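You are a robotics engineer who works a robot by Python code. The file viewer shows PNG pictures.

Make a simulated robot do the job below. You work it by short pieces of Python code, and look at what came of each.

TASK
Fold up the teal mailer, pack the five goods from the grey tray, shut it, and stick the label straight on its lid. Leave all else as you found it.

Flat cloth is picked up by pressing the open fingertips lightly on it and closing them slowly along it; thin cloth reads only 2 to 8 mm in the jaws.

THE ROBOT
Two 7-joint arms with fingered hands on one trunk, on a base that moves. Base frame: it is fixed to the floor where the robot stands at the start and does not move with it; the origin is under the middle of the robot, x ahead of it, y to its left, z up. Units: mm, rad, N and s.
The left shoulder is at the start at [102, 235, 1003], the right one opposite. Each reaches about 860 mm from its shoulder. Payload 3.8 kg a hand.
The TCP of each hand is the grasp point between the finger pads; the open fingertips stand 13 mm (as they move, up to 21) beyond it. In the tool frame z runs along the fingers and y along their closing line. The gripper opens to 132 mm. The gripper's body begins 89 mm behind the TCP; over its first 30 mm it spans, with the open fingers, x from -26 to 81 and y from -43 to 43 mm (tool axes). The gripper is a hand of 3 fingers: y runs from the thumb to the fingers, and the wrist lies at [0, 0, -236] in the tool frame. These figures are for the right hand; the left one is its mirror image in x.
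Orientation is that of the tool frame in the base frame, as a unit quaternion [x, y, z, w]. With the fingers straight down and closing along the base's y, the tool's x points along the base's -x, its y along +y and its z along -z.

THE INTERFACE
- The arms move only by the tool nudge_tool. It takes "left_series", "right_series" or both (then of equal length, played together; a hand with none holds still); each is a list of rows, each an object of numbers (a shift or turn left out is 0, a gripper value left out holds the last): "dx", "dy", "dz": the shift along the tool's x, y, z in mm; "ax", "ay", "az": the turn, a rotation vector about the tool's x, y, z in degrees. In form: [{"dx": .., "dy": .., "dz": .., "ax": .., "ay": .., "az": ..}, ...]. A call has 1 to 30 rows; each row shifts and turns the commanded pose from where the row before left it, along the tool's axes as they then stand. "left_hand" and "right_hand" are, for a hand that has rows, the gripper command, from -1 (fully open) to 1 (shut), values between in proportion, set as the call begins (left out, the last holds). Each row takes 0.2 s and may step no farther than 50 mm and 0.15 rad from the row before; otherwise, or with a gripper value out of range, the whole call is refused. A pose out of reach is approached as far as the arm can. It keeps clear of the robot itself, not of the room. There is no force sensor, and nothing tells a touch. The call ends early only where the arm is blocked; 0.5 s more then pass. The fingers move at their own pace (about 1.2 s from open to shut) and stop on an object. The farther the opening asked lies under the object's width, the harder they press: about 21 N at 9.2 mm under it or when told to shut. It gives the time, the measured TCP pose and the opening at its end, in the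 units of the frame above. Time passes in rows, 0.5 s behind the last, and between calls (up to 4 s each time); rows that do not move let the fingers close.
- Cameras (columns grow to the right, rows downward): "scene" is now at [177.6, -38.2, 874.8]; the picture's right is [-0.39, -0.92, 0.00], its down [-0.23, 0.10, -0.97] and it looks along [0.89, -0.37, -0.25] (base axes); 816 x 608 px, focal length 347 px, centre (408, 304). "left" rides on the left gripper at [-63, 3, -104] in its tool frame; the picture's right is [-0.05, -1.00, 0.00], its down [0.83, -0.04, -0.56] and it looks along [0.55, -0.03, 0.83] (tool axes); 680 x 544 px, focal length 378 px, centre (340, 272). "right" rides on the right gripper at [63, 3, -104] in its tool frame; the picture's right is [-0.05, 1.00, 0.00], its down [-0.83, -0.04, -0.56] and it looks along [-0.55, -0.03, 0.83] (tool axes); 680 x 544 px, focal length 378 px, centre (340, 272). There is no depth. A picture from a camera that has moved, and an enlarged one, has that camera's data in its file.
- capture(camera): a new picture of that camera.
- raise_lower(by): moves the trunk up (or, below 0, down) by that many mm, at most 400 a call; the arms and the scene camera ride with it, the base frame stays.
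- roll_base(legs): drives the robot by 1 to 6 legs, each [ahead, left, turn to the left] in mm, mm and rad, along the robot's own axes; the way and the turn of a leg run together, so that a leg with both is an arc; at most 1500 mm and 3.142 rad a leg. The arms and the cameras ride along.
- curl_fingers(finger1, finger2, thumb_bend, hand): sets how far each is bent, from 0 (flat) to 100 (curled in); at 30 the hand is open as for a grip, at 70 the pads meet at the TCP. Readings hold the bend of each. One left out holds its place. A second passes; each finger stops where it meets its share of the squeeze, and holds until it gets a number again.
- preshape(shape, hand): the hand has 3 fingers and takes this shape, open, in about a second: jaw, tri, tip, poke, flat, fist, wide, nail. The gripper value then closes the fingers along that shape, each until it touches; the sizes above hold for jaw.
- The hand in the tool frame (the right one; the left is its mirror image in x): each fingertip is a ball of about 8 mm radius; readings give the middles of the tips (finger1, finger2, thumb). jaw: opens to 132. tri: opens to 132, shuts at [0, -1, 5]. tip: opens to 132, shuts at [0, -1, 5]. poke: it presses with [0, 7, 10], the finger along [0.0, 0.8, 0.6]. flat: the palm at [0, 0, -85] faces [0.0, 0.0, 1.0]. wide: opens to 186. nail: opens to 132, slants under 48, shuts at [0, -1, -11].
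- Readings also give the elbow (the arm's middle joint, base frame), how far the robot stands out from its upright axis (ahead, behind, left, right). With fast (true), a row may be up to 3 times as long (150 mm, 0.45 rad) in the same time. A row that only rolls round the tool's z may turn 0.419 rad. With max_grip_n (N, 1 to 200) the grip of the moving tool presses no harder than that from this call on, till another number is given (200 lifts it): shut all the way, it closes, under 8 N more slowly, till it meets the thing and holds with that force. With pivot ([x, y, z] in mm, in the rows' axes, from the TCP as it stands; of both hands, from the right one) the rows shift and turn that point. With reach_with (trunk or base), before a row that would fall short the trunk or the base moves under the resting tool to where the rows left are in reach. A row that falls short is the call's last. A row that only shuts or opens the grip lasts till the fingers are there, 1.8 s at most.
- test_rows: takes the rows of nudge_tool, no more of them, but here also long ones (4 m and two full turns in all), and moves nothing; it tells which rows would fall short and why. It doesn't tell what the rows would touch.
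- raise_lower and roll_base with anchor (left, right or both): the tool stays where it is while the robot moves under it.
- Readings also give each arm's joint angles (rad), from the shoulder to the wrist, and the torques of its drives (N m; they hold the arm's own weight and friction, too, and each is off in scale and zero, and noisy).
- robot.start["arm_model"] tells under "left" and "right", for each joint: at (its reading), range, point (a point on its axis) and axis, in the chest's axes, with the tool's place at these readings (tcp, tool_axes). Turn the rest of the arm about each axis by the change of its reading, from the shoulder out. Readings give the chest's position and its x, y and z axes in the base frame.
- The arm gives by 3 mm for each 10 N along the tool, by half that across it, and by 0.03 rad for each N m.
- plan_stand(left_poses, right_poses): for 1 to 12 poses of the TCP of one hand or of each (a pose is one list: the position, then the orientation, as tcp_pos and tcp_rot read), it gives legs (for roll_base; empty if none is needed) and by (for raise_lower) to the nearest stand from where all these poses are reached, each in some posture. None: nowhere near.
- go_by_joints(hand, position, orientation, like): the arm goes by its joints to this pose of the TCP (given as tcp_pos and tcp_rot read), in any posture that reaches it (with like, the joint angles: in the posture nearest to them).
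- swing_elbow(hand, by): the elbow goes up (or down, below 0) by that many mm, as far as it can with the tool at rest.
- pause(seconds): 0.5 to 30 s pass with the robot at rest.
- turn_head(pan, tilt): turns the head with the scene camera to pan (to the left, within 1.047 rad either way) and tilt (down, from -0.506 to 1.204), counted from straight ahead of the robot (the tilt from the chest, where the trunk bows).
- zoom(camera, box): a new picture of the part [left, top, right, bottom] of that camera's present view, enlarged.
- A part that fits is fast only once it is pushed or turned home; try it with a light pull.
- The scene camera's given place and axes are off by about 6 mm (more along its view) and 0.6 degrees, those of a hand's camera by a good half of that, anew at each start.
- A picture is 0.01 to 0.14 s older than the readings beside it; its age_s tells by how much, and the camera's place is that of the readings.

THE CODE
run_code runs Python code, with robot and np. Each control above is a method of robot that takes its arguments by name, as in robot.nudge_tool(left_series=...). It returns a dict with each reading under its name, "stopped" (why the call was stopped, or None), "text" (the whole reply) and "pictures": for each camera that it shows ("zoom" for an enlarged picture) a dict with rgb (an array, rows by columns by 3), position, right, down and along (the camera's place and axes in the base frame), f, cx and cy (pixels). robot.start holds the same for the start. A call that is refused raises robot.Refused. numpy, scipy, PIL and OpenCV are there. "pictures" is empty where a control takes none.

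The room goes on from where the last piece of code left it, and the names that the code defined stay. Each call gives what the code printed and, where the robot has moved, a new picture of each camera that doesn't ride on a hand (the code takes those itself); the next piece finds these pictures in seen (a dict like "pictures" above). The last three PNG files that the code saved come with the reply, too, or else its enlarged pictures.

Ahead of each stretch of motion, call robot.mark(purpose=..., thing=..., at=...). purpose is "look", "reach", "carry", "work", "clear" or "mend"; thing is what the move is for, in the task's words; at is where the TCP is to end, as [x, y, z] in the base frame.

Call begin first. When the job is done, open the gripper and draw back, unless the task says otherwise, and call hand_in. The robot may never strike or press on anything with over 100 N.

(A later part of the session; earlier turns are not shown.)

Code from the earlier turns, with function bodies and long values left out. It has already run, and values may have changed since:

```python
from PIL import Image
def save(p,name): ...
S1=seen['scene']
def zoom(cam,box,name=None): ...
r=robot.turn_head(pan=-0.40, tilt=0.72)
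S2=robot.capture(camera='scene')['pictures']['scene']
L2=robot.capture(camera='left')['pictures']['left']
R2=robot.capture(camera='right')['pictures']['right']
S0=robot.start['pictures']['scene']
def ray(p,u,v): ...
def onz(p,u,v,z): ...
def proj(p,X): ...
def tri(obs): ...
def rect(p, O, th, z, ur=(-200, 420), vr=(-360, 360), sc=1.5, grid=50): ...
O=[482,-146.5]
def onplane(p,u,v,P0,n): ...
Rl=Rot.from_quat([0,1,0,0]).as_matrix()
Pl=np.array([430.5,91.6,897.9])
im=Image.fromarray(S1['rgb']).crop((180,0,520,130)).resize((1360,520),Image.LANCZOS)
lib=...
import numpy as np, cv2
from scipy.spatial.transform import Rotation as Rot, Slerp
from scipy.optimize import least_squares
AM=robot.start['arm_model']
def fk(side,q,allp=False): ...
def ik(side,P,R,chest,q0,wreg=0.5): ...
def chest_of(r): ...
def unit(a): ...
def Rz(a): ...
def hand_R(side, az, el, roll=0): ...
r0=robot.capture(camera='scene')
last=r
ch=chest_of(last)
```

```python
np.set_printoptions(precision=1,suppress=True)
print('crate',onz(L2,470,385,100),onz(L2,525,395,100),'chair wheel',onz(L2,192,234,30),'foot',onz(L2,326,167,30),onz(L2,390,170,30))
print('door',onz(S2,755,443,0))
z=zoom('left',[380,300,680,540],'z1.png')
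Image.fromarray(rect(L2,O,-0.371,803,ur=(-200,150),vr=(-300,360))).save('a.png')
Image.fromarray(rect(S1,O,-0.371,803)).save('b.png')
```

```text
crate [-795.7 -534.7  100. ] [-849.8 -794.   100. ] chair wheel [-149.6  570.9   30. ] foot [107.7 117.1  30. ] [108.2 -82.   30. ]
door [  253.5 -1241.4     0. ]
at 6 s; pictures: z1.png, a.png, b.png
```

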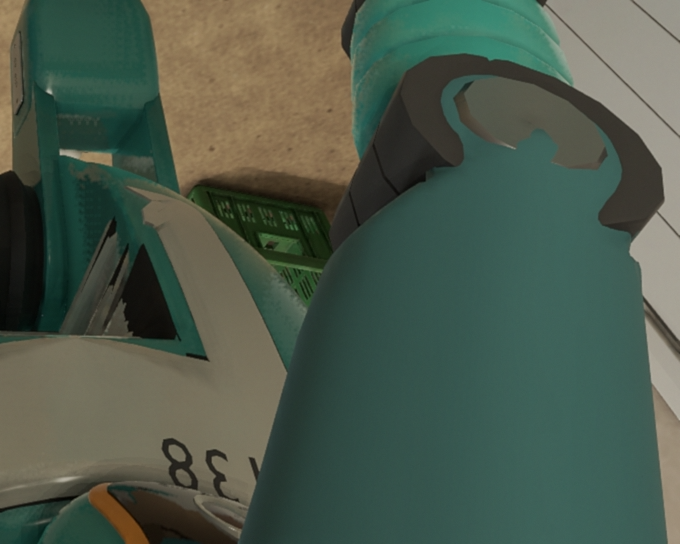

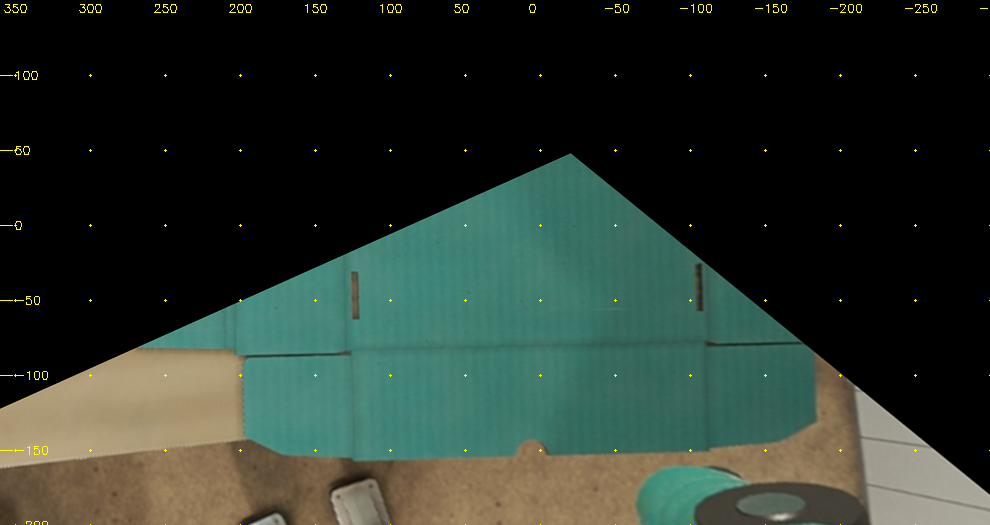

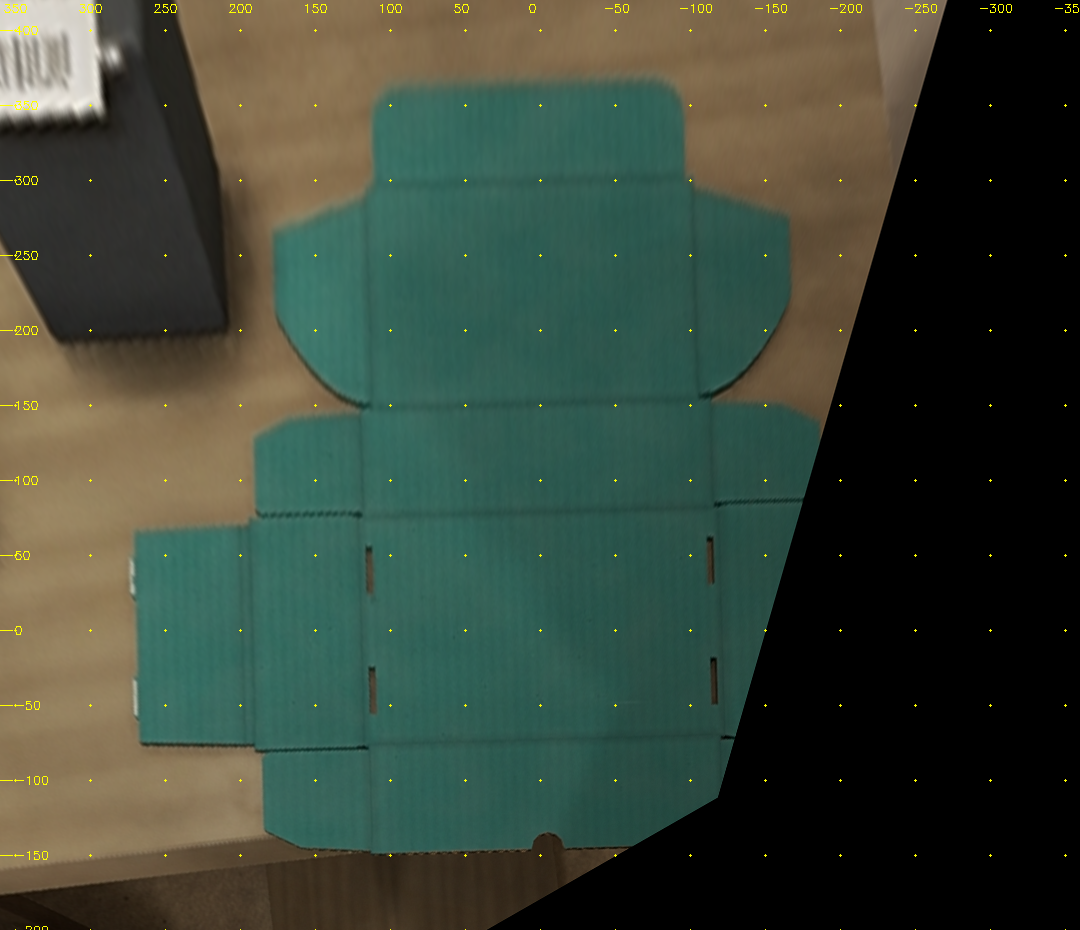

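```python
robot.mark(purpose="reach", thing="teal mailer", at=[400,-165,1079])
r=robot.roll_base(legs=[[-24,-149,-0.256]])
r=robot.turn_head(pan=0.0, tilt=0.80); last=r
print(r['text'])
def cap(c,name=None):
    p=robot.capture(camera=c)['pictures'][c]
    if name: save(p,name)
    return p
S3=cap('scene'); L3=cap('left','left.png'); R3=cap('right','right.png')
```

```text
t: 8.9
left_tcp_pos: [394.8, -170.0, 1078.6]
left_tcp_rot: [0.133, 0.991, -0.001, -0.002]
left_finger_gap: 131.9
left_shape: jaw
left_bend: [30.0, 30.0, 30.0]
left_fingertips: [[-12.1, 73.8, 5.6], [11.3, 73.6, 4.7], [0.4, -74.1, 4.1]]
left_joint angles: [1.593, 0.792, -0.934, 1.737, -1.464, 1.881, -0.274]
left_joint torques: [15.0, 5.03, 5.39, -0.14, -0.03, 0.02, 0.03]
left_elbow: [362.0, 109.6, 1222.0]
right_tcp_pos: [213.2, -501.8, 1155.7]
right_tcp_rot: [0.13, 0.991, -0.001, 0.002]
right_finger_gap: 131.6
right_shape: jaw
right_bend: [30.0, 30.0, 30.0]
right_fingertips: [[12.1, 74.2, 5.4], [-12.1, 73.9, 4.8], [0.7, -74.5, 4.3]]
right_joint angles: [1.424, 1.388, -0.602, 2.046, 1.991, -2.007, -0.454]
right_joint torques: [10.2, 4.96, 4.58, -1.24, 0.02, 0.03, 0.0]
right_elbow: [18.7, -685.2, 1255.3]
trunk travel left (down, up): [-480.0, 1.0]
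robot x, y, heading: [-46.5, -146.3, -0.261]
stands out: [518.0, 280.0, 424.0, 575.0]
chest position: [-60.3, -142.8, 1183.1]
chest axes: [[0.9576, -0.2582, -0.1274], [0.2603, 0.9655, 0.0], [0.123, -0.0332, 0.9919]]
head pan, tilt: [0.002, 0.799]
at 9 s; pictures: scene, left.png, right.png
```

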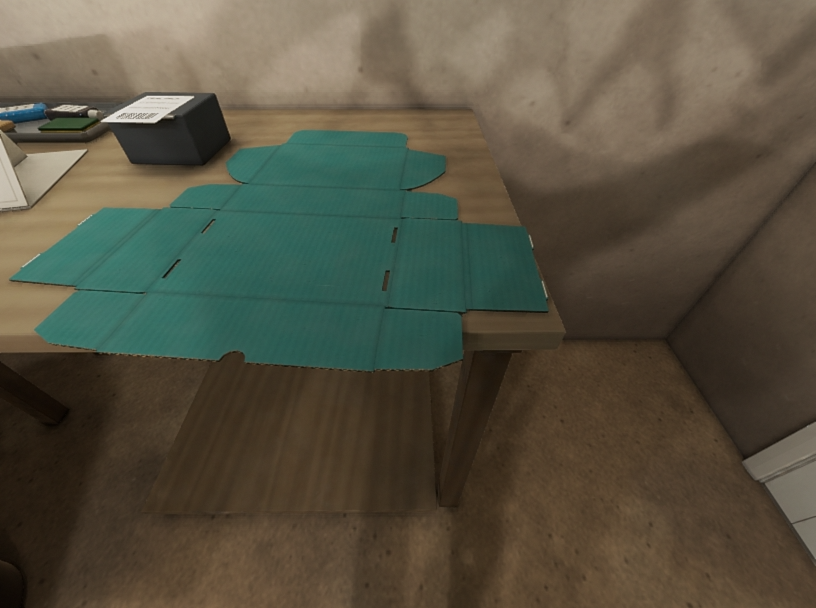

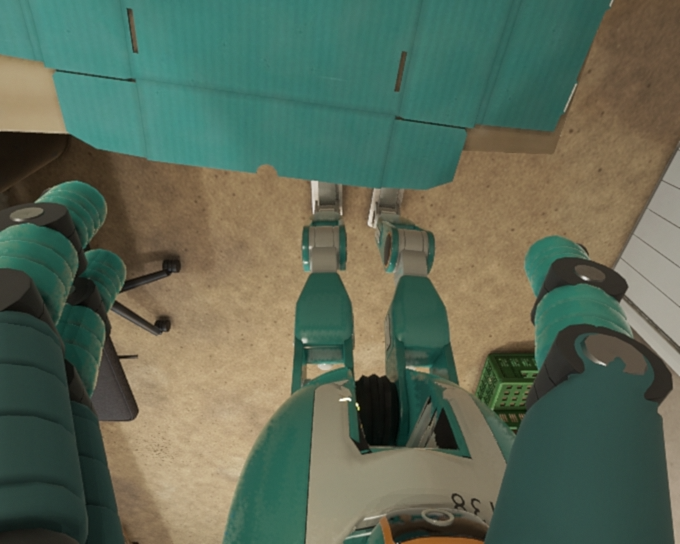

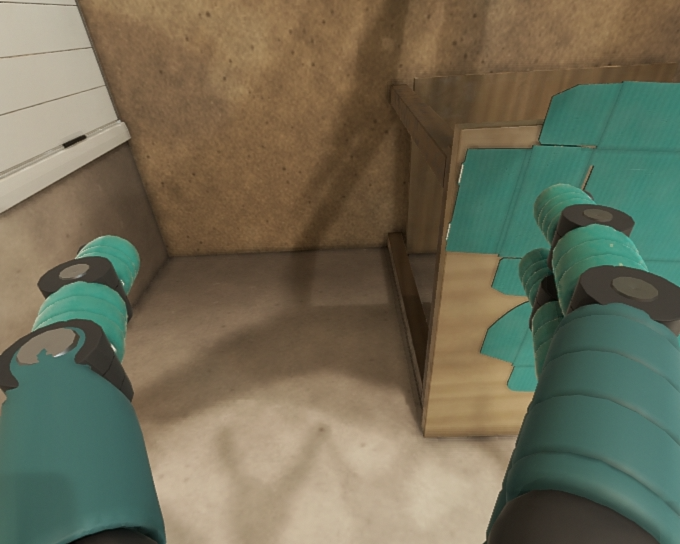

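```python
lib2=r'''
CAL={c:np.zeros(7) for c in('scene','left','right')}   # shift (cam axes), turn (cam axes), k1
def camof(p,c=None):
    c=CAL[p['cam']] if c is None else c
    R=np.c_[p['right'],p['down'],p['along']]; u_,_,v_=np.linalg.svd(R); R=u_@v_
    return np.array(p['position'])+R@c[:3], R@Rot.from_rotvec(c[3:6]).as_matrix(), c[6]
def proj(p,X,c=None):
    o,R,k=camof(p,c); Y=(np.array(X,float)-o)@R; n=Y[...,:2]/np.maximum(Y[...,2:3],1e-3)
    n=n*(1+k*np.minimum((n**2).sum(-1,keepdims=True),3))
    return n*p['f']+[p['cx'],p['cy']]
def ray(p,u,v):
    o,R,k=camof(p); d=np.array([(u-p['cx'])/p['f'],(v-p['cy'])/p['f']]); n=d.copy()
    for _ in range(8): n=d/(1+k*(n@n))
    return o,unit(R@np.r_[n,1])
def cap(c,name=None):
    p=dict(robot.capture(camera=c)['pictures'][c]); p['cam']=c
    if name: save(p,name)
    return p
def zoom(cam,box,name=None):
    p=dict(robot.zoom(camera=cam,box=box)['pictures']['zoom']); p['cam']=cam
    if name: save(p,name)
    return p
'''
exec(lib2)
S0=dict(S0);S1=dict(S1);S2=dict(S2);L2=dict(L2);R2=dict(R2);S3=dict(S3);L3=dict(L3);R3=dict(R3)
for p in(S0,S1,S2,S3):p['cam']='scene'
for p in(L2,L3):p['cam']='left'
for p in(R2,R3):p['cam']='right'
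def teal(p):
    a=p['rgb'].astype(np.float32); return np.clip((a[...,1]-a[...,0])/35.,0,1)
th=-0.348; O=np.array([482,-146.5])
def B2W(u,v,z=803,O_=None,th_=None):
    O_=O if O_ is None else O_; t=th if th_ is None else th_
    u=np.asarray(u,float);v=np.asarray(v,float)
    return np.stack([O_[0]+u*np.cos(t)-v*np.sin(t),O_[1]+u*np.sin(t)+v*np.cos(t),z+0*u],-1)
def patch(p,T,u,v,h,sc=3):
    g=np.arange(-h*sc,h*sc+1)/sc; X=B2W(u+g[:,None]+0*g,v+g[None,:]+0*g[:,None]); q=proj(p,X).astype(np.float32)
    ok=q[...,0].min()>0 and q[...,1].min()>0 and q[...,0].max()<T.shape[1] and q[...,1].max()<T.shape[0]
    return cv2.remap(T,q[...,0]-.5,q[...,1]-.5,cv2.INTER_LINEAR),ok
feats=[(-42,-117),(39,-117),(-42,110),(39,110),(-145,-5),(-75,-272),(-75,266),(68,-272),(68,266),(-138,-190),(-138,180),(132,-186),(132,184),(146,-125),(146,118),(265,-170),(265,172),(355,-98),(355,102),(-78,-195),(-78,187),(73,-193),(73,187)]
views=dict(S1=S1,S2=S2,S3=S3,L2=L2,L3=L3,R2=R2,R3=R3)
TT={k:teal(p) for k,p in views.items()}
obs=[]
for i,(u,v) in enumerate(feats):
    ref,_=patch(S2,TT['S2'],u,v,20); row=[]
    for k,p in views.items():
        big,ok=patch(p,TT[k],u,v,36); _,ok=patch(p,TT[k],u,v,22)
        if not ok: continue
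        m=cv2.matchTemplate(cv2.GaussianBlur(big,(0,0),3),cv2.GaussianBlur(ref,(0,0),3),cv2.TM_CCOEFF_NORMED); _,mx,_,loc=cv2.minMaxLoc(m)
        du,dv=loc[1]/3-16,loc[0]/3-16
        if mx>0.85 and max(abs(du),abs(dv))<15.5:
            obs.append((i,k,proj(p,B2W(u+du,v+dv)))); row.append(f'{k}:{du:.1f},{dv:.1f}')
    print((u,v),' '.join(row))
```

```text
(-42, -117) S2:0.0,0.0 S3:1.3,-1.0 L3:2.0,14.3 R2:4.0,5.0 R3:3.3,5.3
(39, -117) S1:7.0,2.3 S2:0.0,0.0 S3:1.0,-1.3 R2:4.3,4.7
(-42, 110) S1:5.7,3.0 S2:0.0,0.0 S3:1.7,-1.3 L2:-0.3,15.0
(39, 110) S1:5.7,3.0 S2:0.0,0.0 S3:1.0,-1.7 R2:5.7,6.0
(-145, -5) S2:0.0,0.0 S3:0.7,-0.7 L2:-2.7,13.7 R2:3.3,6.3
(-75, -272) S2:0.0,0.0 S3:0.3,-1.3 L3:0.3,12.0 R2:2.3,3.7 R3:2.0,3.7
(-75, 266) S1:5.3,3.0 S2:0.0,0.0
(68, -272) S2:0.0,0.0 S3:0.7,-1.3 R2:5.3,2.7 R3:4.7,3.0
(68, 266) S1:5.7,3.0 S2:0.0,0.0 S3:0.7,-1.0
(-138, -190) S2:0.0,0.0 S3:1.0,-1.3 L2:-2.7,11.7 L3:-0.3,13.7 R3:1.7,5.0
(-138, 180) S1:5.3,2.7 S2:0.0,0.0 R2:3.7,7.0
(132, -186) S2:0.0,0.0 S3:1.0,-1.7 R2:6.3,2.7 R3:6.0,3.0
(132, 184) S1:6.3,3.0 S2:0.0,0.0 S3:0.3,-1.3 R2:7.0,6.7
(146, -125) S1:7.7,1.7 S2:0.0,0.0 S3:1.7,-3.7 R2:7.0,2.3
(146, 118) S1:6.3,3.3 S2:0.0,0.0 S3:1.0,-1.3 R2:7.3,5.3
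(265, -170) S1:8.0,1.7 S2:0.0,0.0 S3:0.7,-1.7 R2:9.3,2.0 R3:9.0,2.7
(265, 172) S1:6.7,3.0 S2:0.0,0.0 S3:0.3,-2.0 R2:9.0,6.3
(355, -98) S1:8.3,2.7 S2:0.0,0.0 S3:1.0,-1.3 R2:11.0,2.7 R3:11.3,4.0
(355, 102) S1:6.7,3.7 S2:0.0,0.0 S3:-0.3,-0.7 R2:10.3,5.3
(-78, -195) S2:0.0,0.0 S3:0.7,-1.3 L3:0.7,13.0 R2:3.0,4.3 R3:2.7,4.3
(-78, 187) S1:5.7,2.7 S2:0.0,0.0 S3:1.0,-1.0 R2:3.7,6.7
(73, -193) S2:0.0,0.0 S3:1.3,-2.0 R2:6.3,2.7 R3:5.7,3.0
(73, 187) S1:6.0,3.3 S2:0.0,0.0 S3:0.7,-1.7 R2:-4.7,7.0
at 9 s; pictures: none, as the robot has not moved
```

```python
obs=[o for o in obs if not(o[0]==22 and o[1]=='R2') and not(o[0]==13 and o[1]=='S3')]
views['S0']=S0
# S0 slot middles
for i,(uu,vv) in {1:(500,283.3),3:(284.5,286),0:(527.5,301.5),2:(254.5,305.5)}.items(): pass
def tipw(pos,q,t): return np.array(pos)+Rot.from_quat(q).apply(t)
LT=[[-12.1, 73.8, 5.6], [11.3, 73.6, 4.7], [0.4, -74.1, 4.1]]; RT=[[12.1, 74.2, 5.4], [-12.1, 73.9, 4.8], [0.7, -74.5, 4.3]]
known=[(S0,tipw([430.5,91.6,897.9],[0,1,0,0],LT[2]),(170,180.5)),
 (S1,tipw([430.3,90.5,1078.5],[0.001,1,-0.001,-0.003],LT[2]),(479.3,101.8)),
 (S1,tipw([430.3,90.5,1078.5],[0.001,1,-0.001,-0.003],LT[1]),(223.8,102.0)),
 (S1,tipw([430.3,90.5,1078.5],[0.001,1,-0.001,-0.003],LT[0]),(245.5,103.5))]
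for t in RT: print('S0 right',proj(S0,tipw([340.7,-277.6,975.8],[0,1,0,0.002],t)))
for p,X,q in known: print(proj(p,X),q)
im=Image.fromarray(S0['rgb']).crop((530,0,790,100)).resize((1300,500),Image.LANCZOS); im.save('a.png')
im=Image.fromarray(S0['rgb']).crop((220,240,560,340)).resize((1360,400),Image.LANCZOS); im.save('b.png')
im=R3['rgb'].copy(); im2=L3['rgb'].copy()
for t in RT:
    X=tipw(last['right_tcp_pos'],last['right_tcp_rot'],t); q=proj(R3,X); print('R',q); cv2.circle(im,tuple(int(a) for a in q),int(8*378/((X-R3['position'])@R3['along'])),(255,0,0),1)
for t in LT:
    X=tipw(last['left_tcp_pos'],last['left_tcp_rot'],t); q=proj(L3,X); print('L',q); cv2.circle(im2,tuple(int(a) for a in q),int(8*378/((X-L3['position'])@L3['along'])),(255,0,0),1)
Image.fromarray(np.vstack([im[150:330],im2[150:330]])).resize((1360,720),Image.LANCZOS).save('c.png')
```

```text
S0 right [597.4  16.3]
S0 right [560.2  37. ]
S0 right [739.1  69. ]
[149.8 180.5] (170, 180.5)
[464.9  96.6] (479.3, 101.8)
[209.5  99.1] (223.8, 102.0)
[233.1 102.3] (245.5, 103.5)
R [573.8 202.6]
R [553.3 268.7]
R [115.5 257.7]
L [105.3 209.4]
L [124.2 272.9]
L [556.1 267. ]
at 9 s; pictures: a.png, b.png, c.png
```

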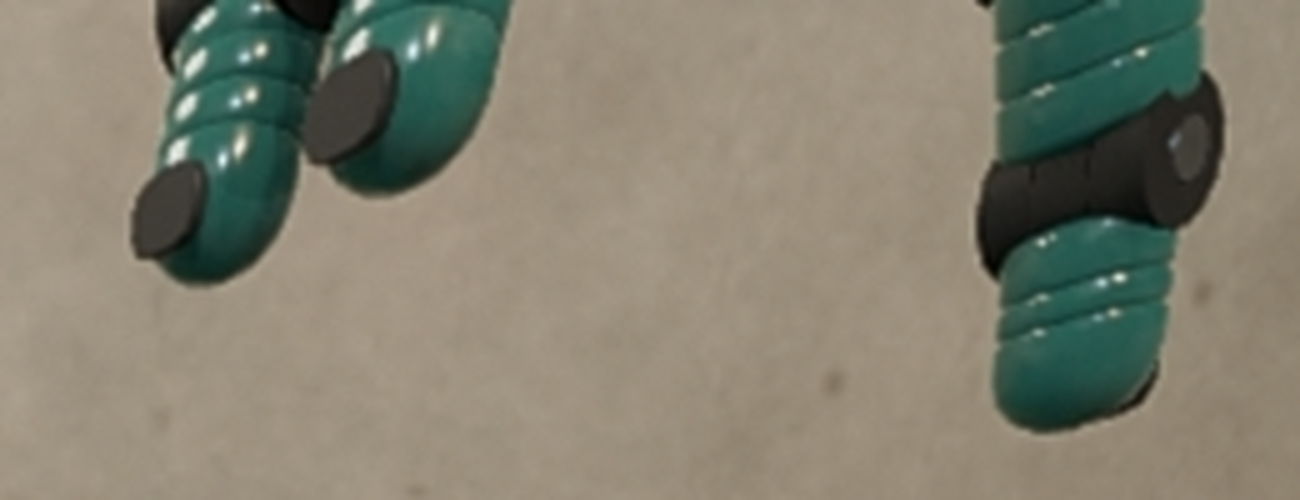

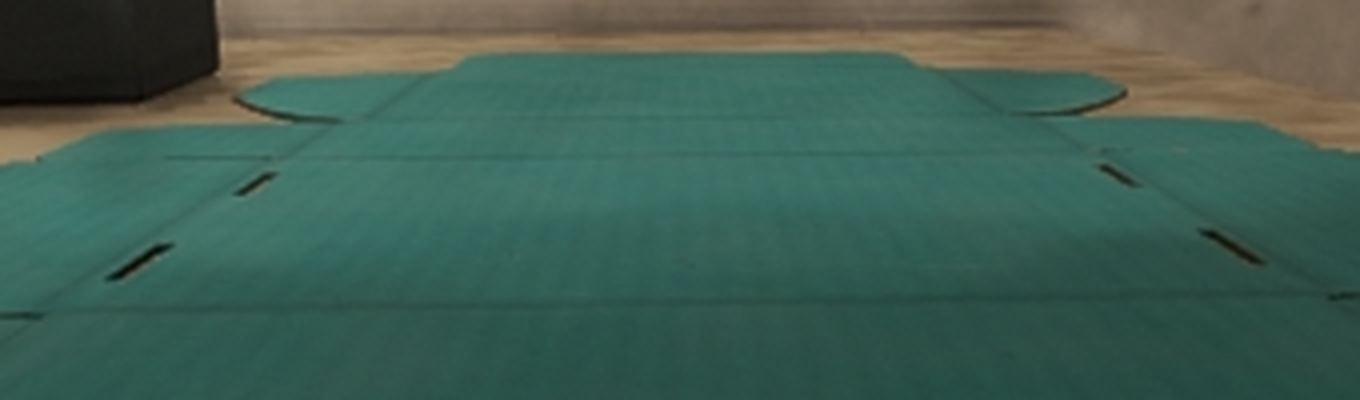

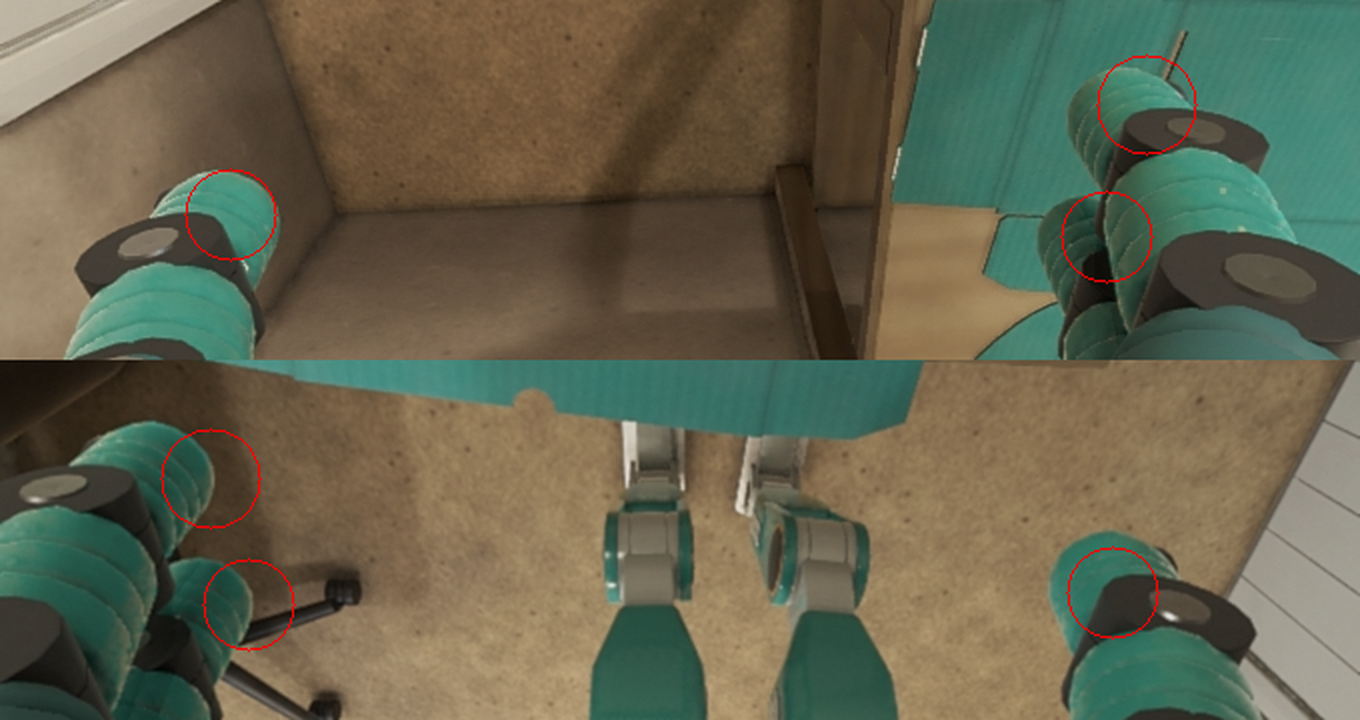

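```python
rp,rq=[340.7,-277.6,975.8],[0,1,0,0.002]
known+=[(S0,tipw(rp,rq,RT[0]),(609,25)),(S0,tipw(rp,rq,RT[1]),(574.4,42.4)),(S0,tipw(rp,rq,RT[2]),(745,73))]
for t,q in zip(RT,[(562.4,208.5),(544.7,271.4),(112,258.5)]): known.append((R3,tipw(last['right_tcp_pos'],last['right_tcp_rot'],t),q))
for t,q in zip(LT,[(77.5,205.7),(99.5,272),(550.7,258.5)]): known.append((L3,tipw(last['left_tcp_pos'],last['left_tcp_rot'],t),q))
F=list(feats); obs2=list(obs)
for (x,y),q in zip([(374.5,577.5),(376.5,697),(715.5,571.5),(717,692)],[(283.8,285.8),(255.2,305.5),(499.8,284),(528,301.5)]):
    u,v=420-y/1.5,360-x/1.5; F.append((u,v)); obs2.append((len(F)-1,'S2',proj(S2,B2W(u,v,803,O,-0.36)))); obs2.append((len(F)-1,'S0',np.array(q)))
cams=['scene','left','right']
def res(x):
    C=dict(zip(cams,x[:21].reshape(3,7))); z=x[21]; P=x[22:].reshape(-1,2); out=[]
    for i,k,q in obs2: out+=list((proj(views[k],np.r_[P[i],z],C[views[k]['cam']])-q)/0.7)
    for p,X,q in known: out+=list((proj(p,X,C[p['cam']])-q)/(1.5 if p['cam']=='scene' else 2.5))
    for c in cams:
        s=1 if c=='scene' else .6
        out+=list(C[c][:3]/(np.array([6,6,9])*s))+list(C[c][3:6]/(0.0105*s))+[C[c][6]/0.02]
    return np.array(out)
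x0=np.r_[np.zeros(21),803,np.array([B2W(u,v)[:2] for u,v in F]).ravel()]
sol=least_squares(res,x0,x_scale=np.r_[np.tile([1,1,1,.002,.002,.002,.005],3),np.ones(len(x0)-21)],loss='soft_l1')
np.set_printoptions(precision=4,suppress=True)
print(sol.x[:21].reshape(3,7),sol.x[21],np.sqrt((sol.fun**2).mean()))
cov=np.linalg.inv(sol.jac.T@sol.jac); print(np.sqrt(np.diag(cov))[:24])
np.set_printoptions(precision=1,suppress=True)
print(sol.fun[2*len(obs2)-16:])
```

```text
[[-9.3487  0.3395 -3.123   0.0025  0.0028  0.0007 -0.0011]
 [ 3.765   1.2461  5.2026  0.0039  0.0081  0.0032 -0.0002]
 [ 1.9052 -0.6985 -1.314   0.0021  0.0034 -0.0008  0.0033]] 803.8485551171145 0.4895098119831583
[0.562  0.5522 0.558  0.0014 0.0014 0.0008 0.002  1.0036 0.8777 0.9419
 0.0032 0.0034 0.0028 0.008  0.7539 0.7139 0.8614 0.0019 0.0019 0.0012
 0.0056 0.4599 0.6035 0.5687]
[-0.3  0.   0.3  0.2 -0.4  0.3  0.3 -0.5  0.1  0.2 -0.1 -0.5 -0.2 -0.1
  0.2  0.1 -0.9  1.6 -0.  -0.8  2.3  0.5  2.2  1.5  0.9 -1.5 -1.3  0.
  0.1  0.4  0.5 -0.7 -0.2  0.1 -0.7  0.8 -0.  -0.5  0.1 -0.2 -0.5  2.1
 -1.6  0.1 -0.3  0.2  0.3  0.1 -0.1  1.   0.3  1.   0.6  1.3  0.5 -0.
  0.5 -0.2 -0.2  0.3  0.5 -0.1  0.2]
at 9 s; pictures: none, as the robot has not moved
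```

```python
for c,v in zip(cams,sol.x[:21].reshape(3,7)): CAL[c]=v.copy()
ZT=803.8
Pf=sol.x[22:].reshape(-1,2)[-4:]; O=Pf.mean(0); d=(Pf[0]+Pf[1]-Pf[2]-Pf[3]); th=np.arctan2(d[1],d[0])-np.pi/2; print(O,round(th,4),np.linalg.norm(d)/2)
def rectm(cam,O,th,z,ur,vr,sc=2,grid=50,name='a.png',maxw=260):
    # sharp top view from tiled enlargements
    p0=cap(cam); U=np.array([np.cos(th),np.sin(th),0]);V=np.array([-np.sin(th),np.cos(th),0])
    c=[np.r_[O[0],O[1],z]+u*U+v*V for u in ur for v in vr]; q=proj(p0,np.array(c)); H,W=p0['rgb'].shape[:2]
    x0,y0=np.maximum(q.min(0)-3,0); x1,y1=np.minimum(q.max(0)+3,[W,H])
    p=zoom(cam,[int(x0),int(y0),int(x1),int(y1)])
    im=rect(p,O,th,z,ur,vr,sc,grid); Image.fromarray(im).save(name); return im
rectm('scene',O,th,ZT,(-160,160),(-300,20),3,20,'a.png')
rectm('scene',O,th,ZT,(60,380),(-260,60),3,20,'b.png')
Image.fromarray(rect(S3,O,th,ZT)).save('c.png')
print('corner',onz(S3,565,333,801),'far',onz(S3,472,108,801),'left',onz(S3,0,331,801))
```

```text
[ 481.2 -141.5] -0.3443 229.06721592039716
corner [ 297.6 -374.7  801. ] far [ 902.7 -536.4  801. ] left [431.7 113.1 801. ]
at 9 s; pictures: a.png, b.png, c.png
```

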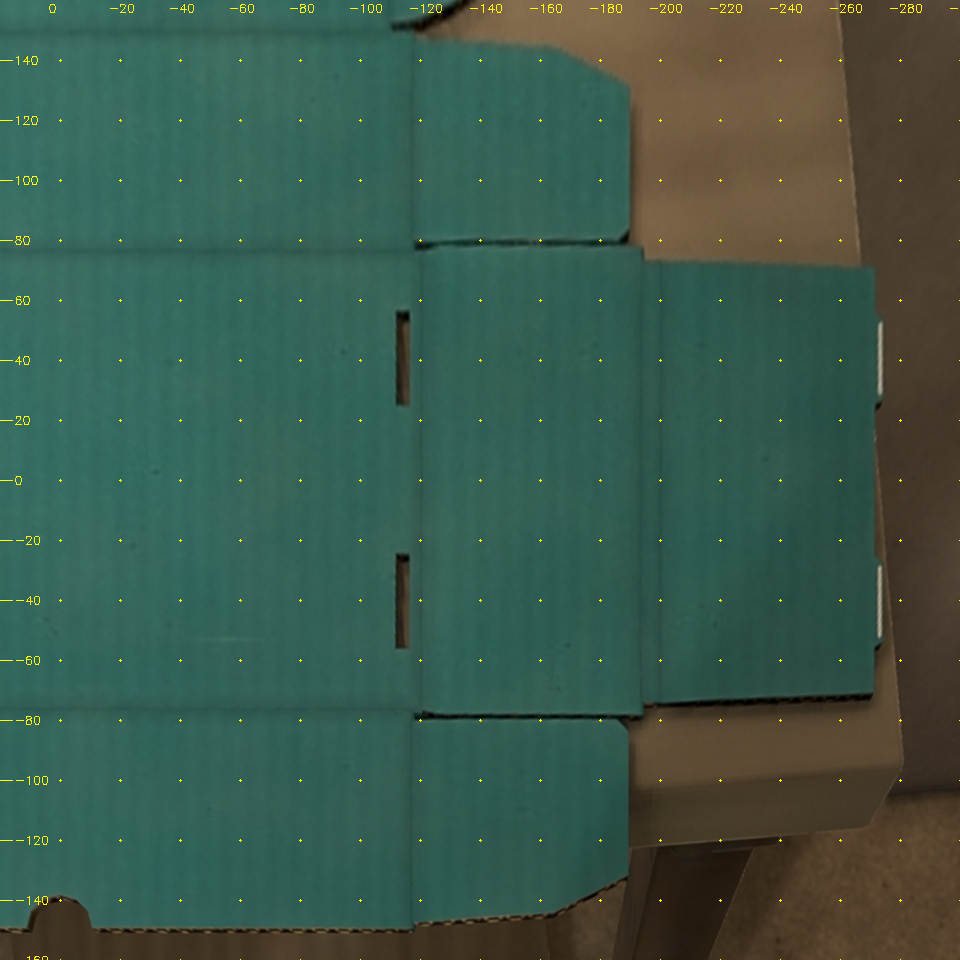

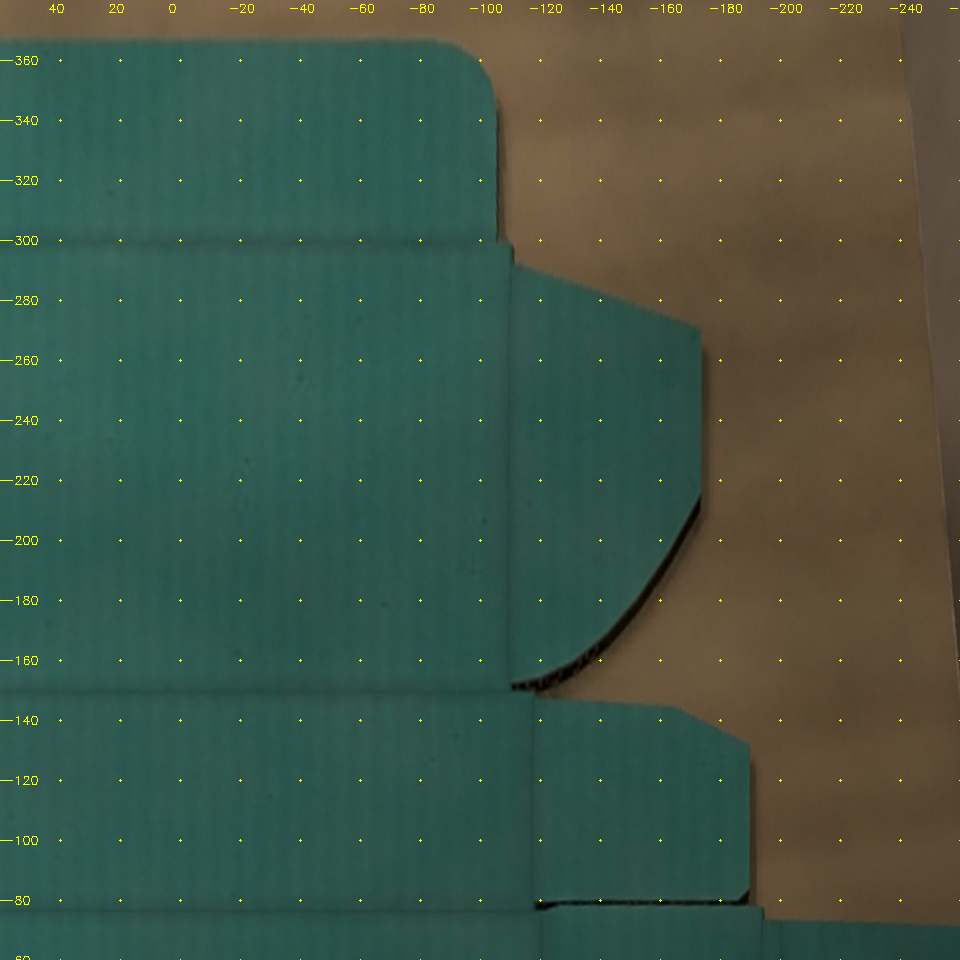

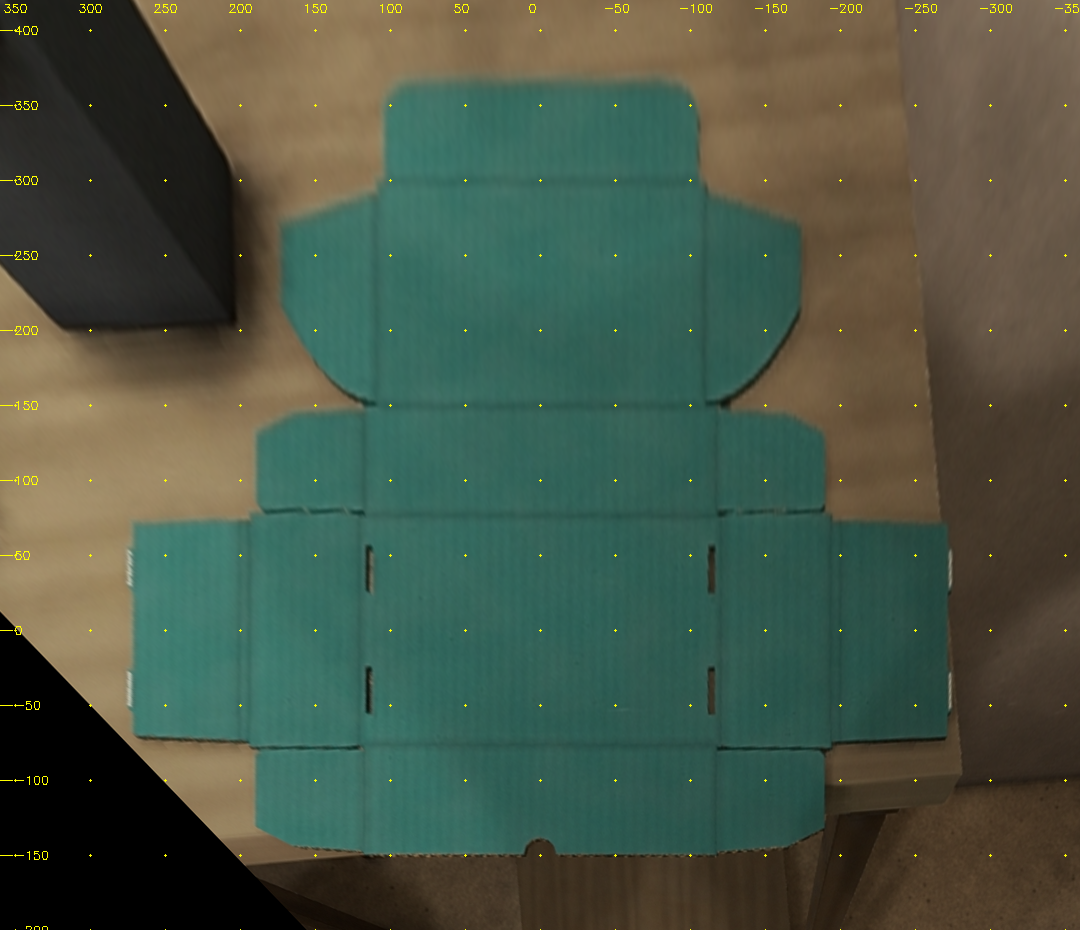

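```python
lib3=r'''
from scipy.interpolate import PchipInterpolator
Z0=801.0; TC=np.array([297.6,-374.7]); TH=-0.265
class Frame:
    def __init__(s,O,th): s.O=np.array([O[0],O[1],Z0],float); s.th=th; s.R=Rz(th)
    def p(s,*a): return s.O+s.R@np.array(a if len(a)==3 else a[0],float)
    def inv(s,X): return (np.array(X,float)-s.O)@s.R
    def pose(s,side,uvw,az,el,roll=0,tip=(0,0,0)):
        R=s.R@hand_R(side,az,el,roll); return (s.p(uvw)-R@np.array(tip,float),R)
TF=Frame(TC,TH)
def meas(side,r=None):
    r=last if r is None else r
    return np.array(r[side+'_tcp_pos'],float),Rot.from_quat(r[side+'_tcp_rot']).as_matrix()
def tips(side,F=None):
    P,R=meas(side); X=P+np.array(last[side+'_fingertips'])@R.T
    return X if F is None else F.inv(X)
CMD={}
def sync(*sides):
    for s in sides or('left','right'): CMD[s]=meas(s)
def angd(A,B): return np.linalg.norm(Rot.from_matrix(A.T@B).as_rotvec())
def path(side,wps,v=35,w=0.135,start=None,n=None,ease=True):
    # wps: (P,R) or (P,R,speed mm/row); returns one pose per row
    P0,R0=CMD[side] if start is None else start
    Ps=[P0]+[np.array(a[0],float) for a in wps]; Rs=[R0]+[a[1] for a in wps]; vs=[a[2] if len(a)>2 else v for a in wps]
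    dt=[max(np.linalg.norm(Ps[i+1]-Ps[i])/vs[i],angd(Rs[i],Rs[i+1])/w,1e-3) for i in range(len(wps))]
    t=np.r_[0,np.cumsum(dt)]; fp=PchipInterpolator(t,np.array(Ps)) if len(t)>2 else (lambda x:Ps[0]+np.outer(x/t[-1],Ps[1]-Ps[0]))
    fr=Slerp(t,Rot.from_matrix(np.array(Rs)))
    N=n or int(np.ceil(t[-1]+(1.0 if ease else 0)))
    while True:
        wt=np.ones(N)
        if ease and N>2: wt[0]=wt[-1]=0.5
        ts=np.minimum(np.cumsum(wt)/wt.sum()*t[-1],t[-1]); out=list(zip(fp(ts),fr(ts).as_matrix())); pr=[(P0,R0)]+out
        if all(np.linalg.norm(a[0]-b[0])<49 and angd(a[1],b[1])<0.148 for a,b in zip(pr,pr[1:])): return out
        N+=1
def torows(start,poses):
    rows=[];P,R=start
    for P1,R1 in poses:
        d=R.T@(P1-P); a=np.degrees(Rot.from_matrix(R.T@R1).as_rotvec())
        rows.append(dict(zip(('dx','dy','dz','ax','ay','az'),[round(float(x),3) for x in np.r_[d,a]]))); P,R=P1,R1
    return rows
def gv(gap): return float(np.clip(1-gap/66.,-1,1))
def both(lw,rw,**k):
    a=path('left',lw,**k); b=path('right',rw,**k); n=max(len(a),len(b))
    return path('left',lw,n=n,**k),path('right',rw,n=n,**k)
def test(left=None,right=None):
    a={}
    for s,p in(('left',left),('right',right)):
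        if p:
            idx=np.unique(np.round(np.linspace(0,len(p)-1,min(len(p),30))).astype(int)); a[s+'_series']=torows(CMD[s],[p[i] for i in idx])
    for k,v in a.items(): print(k,robot.test_rows(**{k:v})['text'])
def play(left=None,right=None,lh=None,rh=None,quiet=False,**kw):
    global last
    ps={s:list(p) for s,p in(('left',left),('right',right)) if p}
    for s,g in(('left',lh),('right',rh)):
        if g is not None and s not in ps: ps[s]=[CMD[s]]
    n=max(len(p) for p in ps.values())
    for s in ps: ps[s]+=[ps[s][-1]]*(n-len(ps[s]))
    for i in range(0,n,30):
        a={s+'_series':torows(CMD[s],p[i:i+30]) for s,p in ps.items()}
        if i==0:
            if lh is not None:a['left_hand']=lh
            if rh is not None:a['right_hand']=rh
        last=robot.nudge_tool(**a,**kw)
        for s,p in ps.items(): CMD[s]=p[i:i+30][-1]
        if last['stopped']: print('STOPPED',last['stopped']); print(last['text']); return False
    if not quiet: status()
    return True
KNOWN=('t:','left_','right_','trunk travel','robot x','stands out','chest','head pan')
def status():
    for s in('left','right'):
        P,R=meas(s); e=np.degrees(Rot.from_matrix(R@CMD[s][1].T).as_rotvec())
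        print(s,'tcp',BF.inv(P).round(1),'meas-cmd',(BF.inv(P)-BF.inv(CMD[s][0])).round(1),(e@BF.R).round(1),'gap',last[s+'_finger_gap'],'q',np.round(last[s+'_joint angles'],2).tolist(),'tq',np.round(last[s+'_joint torques'],1).tolist())
        print('   tips',tips(s,BF).round(1).tolist())
    for l in last['text'].split('\n'):
        if not l.startswith(KNOWN): print('  >>',l)
def mark(purpose,thing,P): robot.mark(purpose=purpose,thing=thing,at=[round(float(x),1) for x in P])
def sim(side,poses,every=4,q0=None):
    q=np.array(last[side+'_joint angles'] if q0 is None else q0); ch=chest_of(last); worst=0
    for i,(P,R) in enumerate(poses):
        q,e,pts=ik(side,P,R,ch,q); worst=max(worst,e)
        if i%every==0 or i==len(poses)-1: print(i,np.round(q,2).tolist(),'err %.1f'%e,'elbow',BF.inv(pts[3]).round(0),'wrist',BF.inv(pts[5]).round(0))
    return q
'''
open('lib3.py','w').write(lib3); exec(lib3)
BF=Frame(O,th); P1=Frame(TF.p(48,140,0)[:2],TH); sync()
def level_roll(side,az,el,a,b):
    from scipy.optimize import brentq
    return brentq(lambda r:(hand_R(side,az,el,r)@(np.array(a)-np.array(b)))[2],-40,40)
gap=74; fa=[12,gap/2+8,7]; fb=[0,-gap/2-8,7]
rl=level_roll('left',-30,35,fa,fb); mid=(np.array(fa)+fb)/2; print(rl)
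def hold(F,dw=0): return F.pose('left',(-7,54,2.8+8+dw),-30,35,rl,tip=mid)
lw=[hold(BF,70),(*hold(BF,10),20)]
rw=[P1.pose('right',(120,-300,230),20,55,90),P1.pose('right',(200,-240,70),45,20,0)]
print(angd(CMD['right'][1],rw[0][1]),angd(CMD['right'][1],P1.pose('right',(120,-300,230),20,55,-90)[1]))
pl,pr=both(lw,rw); print(len(pl)); sim('left',pl,6); sim('right',pr,3); test(pl,pr)
rw2=[P1.pose('right',(120,-300,230),20,55,-90),P1.pose('right',(200,-240,70),45,20,0)]
pr2=path('right',rw2); print(len(pr2)); sim('right',pr2,3); test(right=pr2)
```

```text
7.594643368591448
1.9785729860432189 1.3513270428532749
31
0 [1.58, 0.81, -0.93, 1.76, -1.49, 1.86, -0.3] err 0.0 elbow [-200.  205.  417.] wrist [-74. -50. 510.]
6 [1.37, 1.01, -0.92, 1.99, -1.75, 1.61, -0.53] err 0.0 elbow [-244.  270.  384.] wrist [-107.   12.  448.]
12 [1.12, 1.18, -0.91, 2.13, -2.03, 1.25, -0.75] err 0.0 elbow [-303.  320.  353.] wrist [-138.   72.  373.]
18 [0.85, 1.27, -0.92, 2.14, -2.33, 0.8, -0.91] err 0.0 elbow [-360.  348.  323.] wrist [-164.  124.  286.]
24 [0.65, 1.23, -0.91, 2.04, -2.59, 0.49, -0.99] err 0.0 elbow [-388.  349.  284.] wrist [-177.  151.  208.]
30 [0.59, 1.15, -0.92, 1.95, -2.67, 0.43, -1.01] err 0.0 elbow [-392.  339.  256.] wrist [-177.  151.  165.]
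0 [1.45, 1.39, -0.65, 2.04, 1.96, -1.99, -0.53] err 0.0 elbow [-251. -667.  457.] wrist [-127. -428.  588.]
3 [1.4, 1.34, -0.67, 2.01, 1.72, -1.94, -0.99] err 0.0 elbow [-240. -661.  441.] wrist [-104. -423.  562.]
6 [1.33, 1.33, -0.69, 1.99, 1.52, -1.8, -1.44] err 0.0 elbow [-240. -663.  426.] wrist [ -87. -429.  531.]
9 [1.24, 1.34, -0.71, 1.97, 1.39, -1.59, -1.87] err 0.0 elbow [-246. -670.  410.] wrist [ -72. -443.  496.]
12 [1.14, 1.34, -0.72, 1.92, 1.32, -1.36, -2.3] err 0.0 elbow [-254. -677.  394.] wrist [ -55. -464.  458.]
15 [1.06, 1.33, -0.73, 1.86, 1.3, -1.14, -2.74] err 0.0 elbow [-259. -680.  376.] wrist [ -38. -483.  418.]
18 [1.04, 1.35, -0.89, 1.87, 1.13, -0.84, -2.98] err 0.0 elbow [-265. -684.  372.] wrist [ -42. -485.  364.]
21 [1.29, 1.38, -1.41, 1.83, 0.83, -0.4, -2.98] err 0.0 elbow [-253. -676.  407.] wrist [ -38. -494.  305.]
24 [1.19, 1.3, -1.42, 1.69, 0.39, -0.15, -2.98] err 0.0 elbow [-244. -668.  374.] wrist [ -26. -508.  247.]
27 [0.98, 1.16, -1.21, 1.48, -0.12, 0.1, -2.98] err 0.0 elbow [-243. -656.  313.] wrist [  -5. -522.  191.]
30 [0.77, 0.94, -0.82, 1.25, -0.69, 0.41, -2.98] err 0.0 elbow [-253. -628.  237.] wrist [  17. -530.  151.]
left_series every row is in reach
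left fingertips at the last pose, as now bent (base frame): [[557.0, -52.0, 846.0], [550.0, -40.0, 827.0], [433.0, -133.0, 820.0]]
right_series every row is in reach
right fingertips at the last pose, as now bent (base frame): [[557.0, -596.0, 880.0], [550.0, -600.0, 858.0], [478.0, -469.0, 870.0]]
22
0 [1.41, 1.39, -0.61, 2.02, 1.95, -1.97, -0.44] err 0.0 elbow [-253. -670.  451.] wrist [-122. -437.  585.]
3 [1.28, 1.4, -0.63, 1.9, 1.77, -1.73, -0.32] err 0.0 elbow [-259. -678.  429.] wrist [ -73. -475.  545.]
6 [1.16, 1.37, -0.64, 1.83, 1.61, -1.47, -0.07] err 0.0 elbow [-260. -681.  404.] wrist [ -46. -493.  495.]
9 [1.05, 1.32, -0.66, 1.84, 1.37, -1.24, 0.31] err 0.0 elbow [-258. -680.  374.] wrist [ -37. -488.  437.]
12 [0.93, 1.22, -0.61, 1.7, 1.4, -1.06, 0.47] err 0.0 elbow [-254. -671.  334.] wrist [  -6. -510.  381.]
15 [0.82, 1.08, -0.55, 1.51, 1.55, -0.89, 0.5] err 0.0 elbow [-253. -654.  284.] wrist [  20. -534.  311.]
18 [0.71, 0.91, -0.46, 1.35, 1.7, -0.74, 0.49] err 0.0 elbow [-259. -628.  228.] wrist [  27. -541.  227.]
21 [0.62, 0.73, -0.37, 1.24, 1.84, -0.64, 0.45] err 0.0 elbow [-274. -595.  179.] wrist [  17. -531.  151.]
right_series every row is in reach
right fingertips at the last pose, as now bent (base frame): [[556.0, -596.0, 880.0], [549.0, -600.0, 858.0], [478.0, -469.0, 870.0]]
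at 9 s; pictures: scene
```

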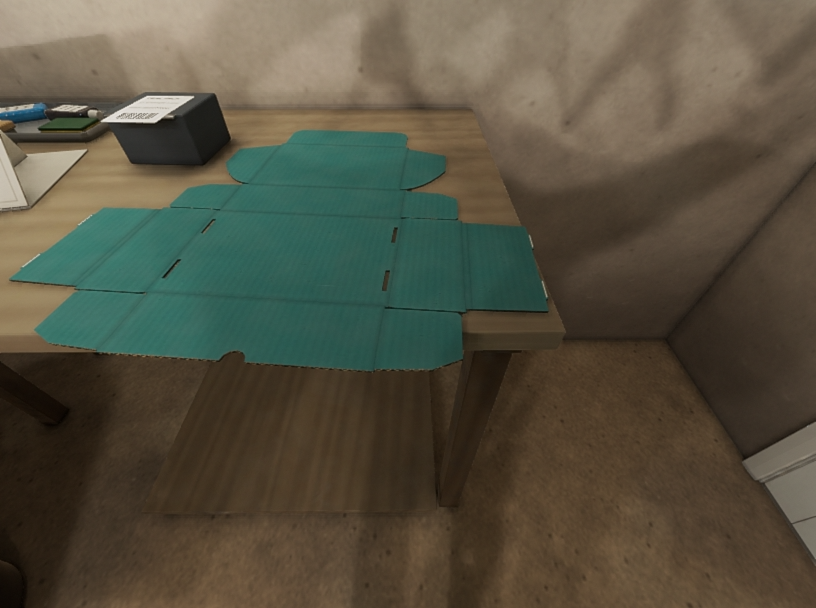

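```python
ch=chest_of(last); q0=np.array(last['left_joint angles'])
qg,e,pts=ik('left',*hold(BF,70),ch,np.array([0.65,1.0,-0.7,1.95,0.6,-0.5,2.0])); print(qg.round(2).tolist(),e)
for s in np.linspace(0,1,9):
    P,R_,pts=fk('left',q0+(qg-q0)*s,True); print(P1.inv(ch[1]@P+ch[0]).round(0),P1.inv(ch[1]@pts[5]+ch[0]).round(0))
for name,pose in dict(ear=P1.pose('left',(0,170,40),-90,25,0),earin=P1.pose('left',(0,95,40),-90,25,0),side=P1.pose('left',(-60,230,-20),-20,15,0),down=P1.pose('left',(0,114,40),-20,80,0)).items():
    for qs in([0.65,0.9,-0.7,1.95,0.6,-0.5,2.0],[0.65,0.9,-0.7,1.95,-2.5,0.5,-1.0]):
        q,e,pts=ik('left',*pose,ch,np.array(qs)); print(name,[round(float(a),2) for a in q],round(e,1))
```

```text
[0.56, 1.19, -0.75, 2.07, 0.69, -0.57, 1.99] 0.00036786977182955106
[ -8.  81. 278.] [ -7.  82. 514.]
[-56.  27. 260.] [  2. 113. 472.]
[-86. -17. 283.] [  4. 143. 431.]
[-81. -39. 324.] [  0. 173. 390.]
[-37. -33. 355.] [-10. 202. 351.]
[ 28.   1. 349.] [-25. 228. 315.]
[ 85.  56. 294.] [-45. 254. 281.]
[103. 123. 199.] [-69. 277. 251.]
[ 63. 188.  90.] [-97. 298. 225.]
ear [0.53, 0.89, -0.52, 1.41, 2.13, -1.21, 0.02] 0.0
ear [0.44, 0.46, 0.08, 1.41, -1.57, 1.66, -2.98] 1.4
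earin [0.56, 0.77, -0.55, 1.5, 1.98, -1.1, 0.17] 0.0
earin [0.49, 0.64, -0.35, 1.5, -1.34, 1.26, -2.91] 0.0
side [-0.32, 0.57, -0.28, 2.0, 0.25, -0.07, 1.72] 0.0
side [-0.32, 0.57, -0.28, 2.0, -2.84, 0.07, -1.47] 0.0
down [0.99, 0.77, -0.94, 1.91, 1.01, -1.58, 2.4] 0.0
down [1.12, 0.84, -1.12, 1.91, -2.04, 1.44, -0.66] 0.0
at 9 s; pictures: none, as the robot has not moved
```

```python
def goj(side,pose,like):
    global last
    last=robot.go_by_joints(hand=side,position=[float(a) for a in pose[0]],orientation=[float(a) for a in Rot.from_matrix(pose[1]).as_quat()],like=[float(a) for a in like])
    CMD[side]=(np.array(pose[0]),pose[1]); 
    if last['stopped']: print('STOPPED',last['stopped'])
mark('reach','teal mailer',hold(BF,10)[0])
goj('left',hold(BF,70),qg); status()
pl=path('left',[hold(BF,10)],v=10); pr=path('right',rw2)
play(pl,pr,lh=gv(gap),rh=1)
La=cap('left','left.png'); Ra=cap('right','right.png')
```

```text
left tcp [-10.1  54.9  89.6] meas-cmd [-0.6  0.5 -0.1] [-0.2 -0.3 -0. ] gap 131.9 q [0.53, 1.17, -0.71, 2.07, 0.7, -0.59, 1.95] tq [8.7, 8.9, 5.4, 2.6, -0.3, 0.6, 0.1]
   tips [[40.5, 108.4, 104.3], [29.8, 117.9, 85.7], [-48.9, -7.4, 78.9]]
right tcp [-130.7 -429.6  354.7] meas-cmd [0. 0. 0.] [0. 0. 0.] gap 131.6 q [1.42, 1.39, -0.6, 2.05, 1.99, -2.01, -0.46] tq [10.1, 4.7, 4.9, -1.3, 0.0, 0.0, 0.0]
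   tips [[-148.9, -356.7, 349.1], [-124.7, -355.0, 349.8], [-125.1, -503.9, 350.5]]
left tcp [-8.8 52.7 30.7] meas-cmd [ 0.6 -1.7  1. ] [-0.1 -0.2 -0.1] gap 72.8 q [0.47, 1.06, -0.75, 1.95, 0.62, -0.5, 1.9] tq [8.2, 9.1, 4.8, 2.9, -0.1, 0.6, 0.1]
   tips [[24.2, 83.7, 42.5], [14.5, 92.1, 23.6], [-31.9, 13.5, 22.8]]
right tcp [ 160.3 -360.1   69.2] meas-cmd [-0.7  1.4 -0.8] [ 0.2 -0.   0.1] gap 5.9 q [0.65, 0.8, -0.5, 1.24, 2.01, -0.56, 0.39] tq [12.4, 8.5, 5.5, 4.0, 0.4, 0.5, -0.0]
   tips [[173.7, -358.0, 77.8], [168.6, -364.3, 55.9], [150.8, -345.9, 67.4]]
  >> left joints allow a turn about the tool's z of: [6.283, -2.443]
  >> right joints allow a turn about the tool's z of: [3.142, -3.491]
at 18 s; pictures: scene, left.png, right.png
```

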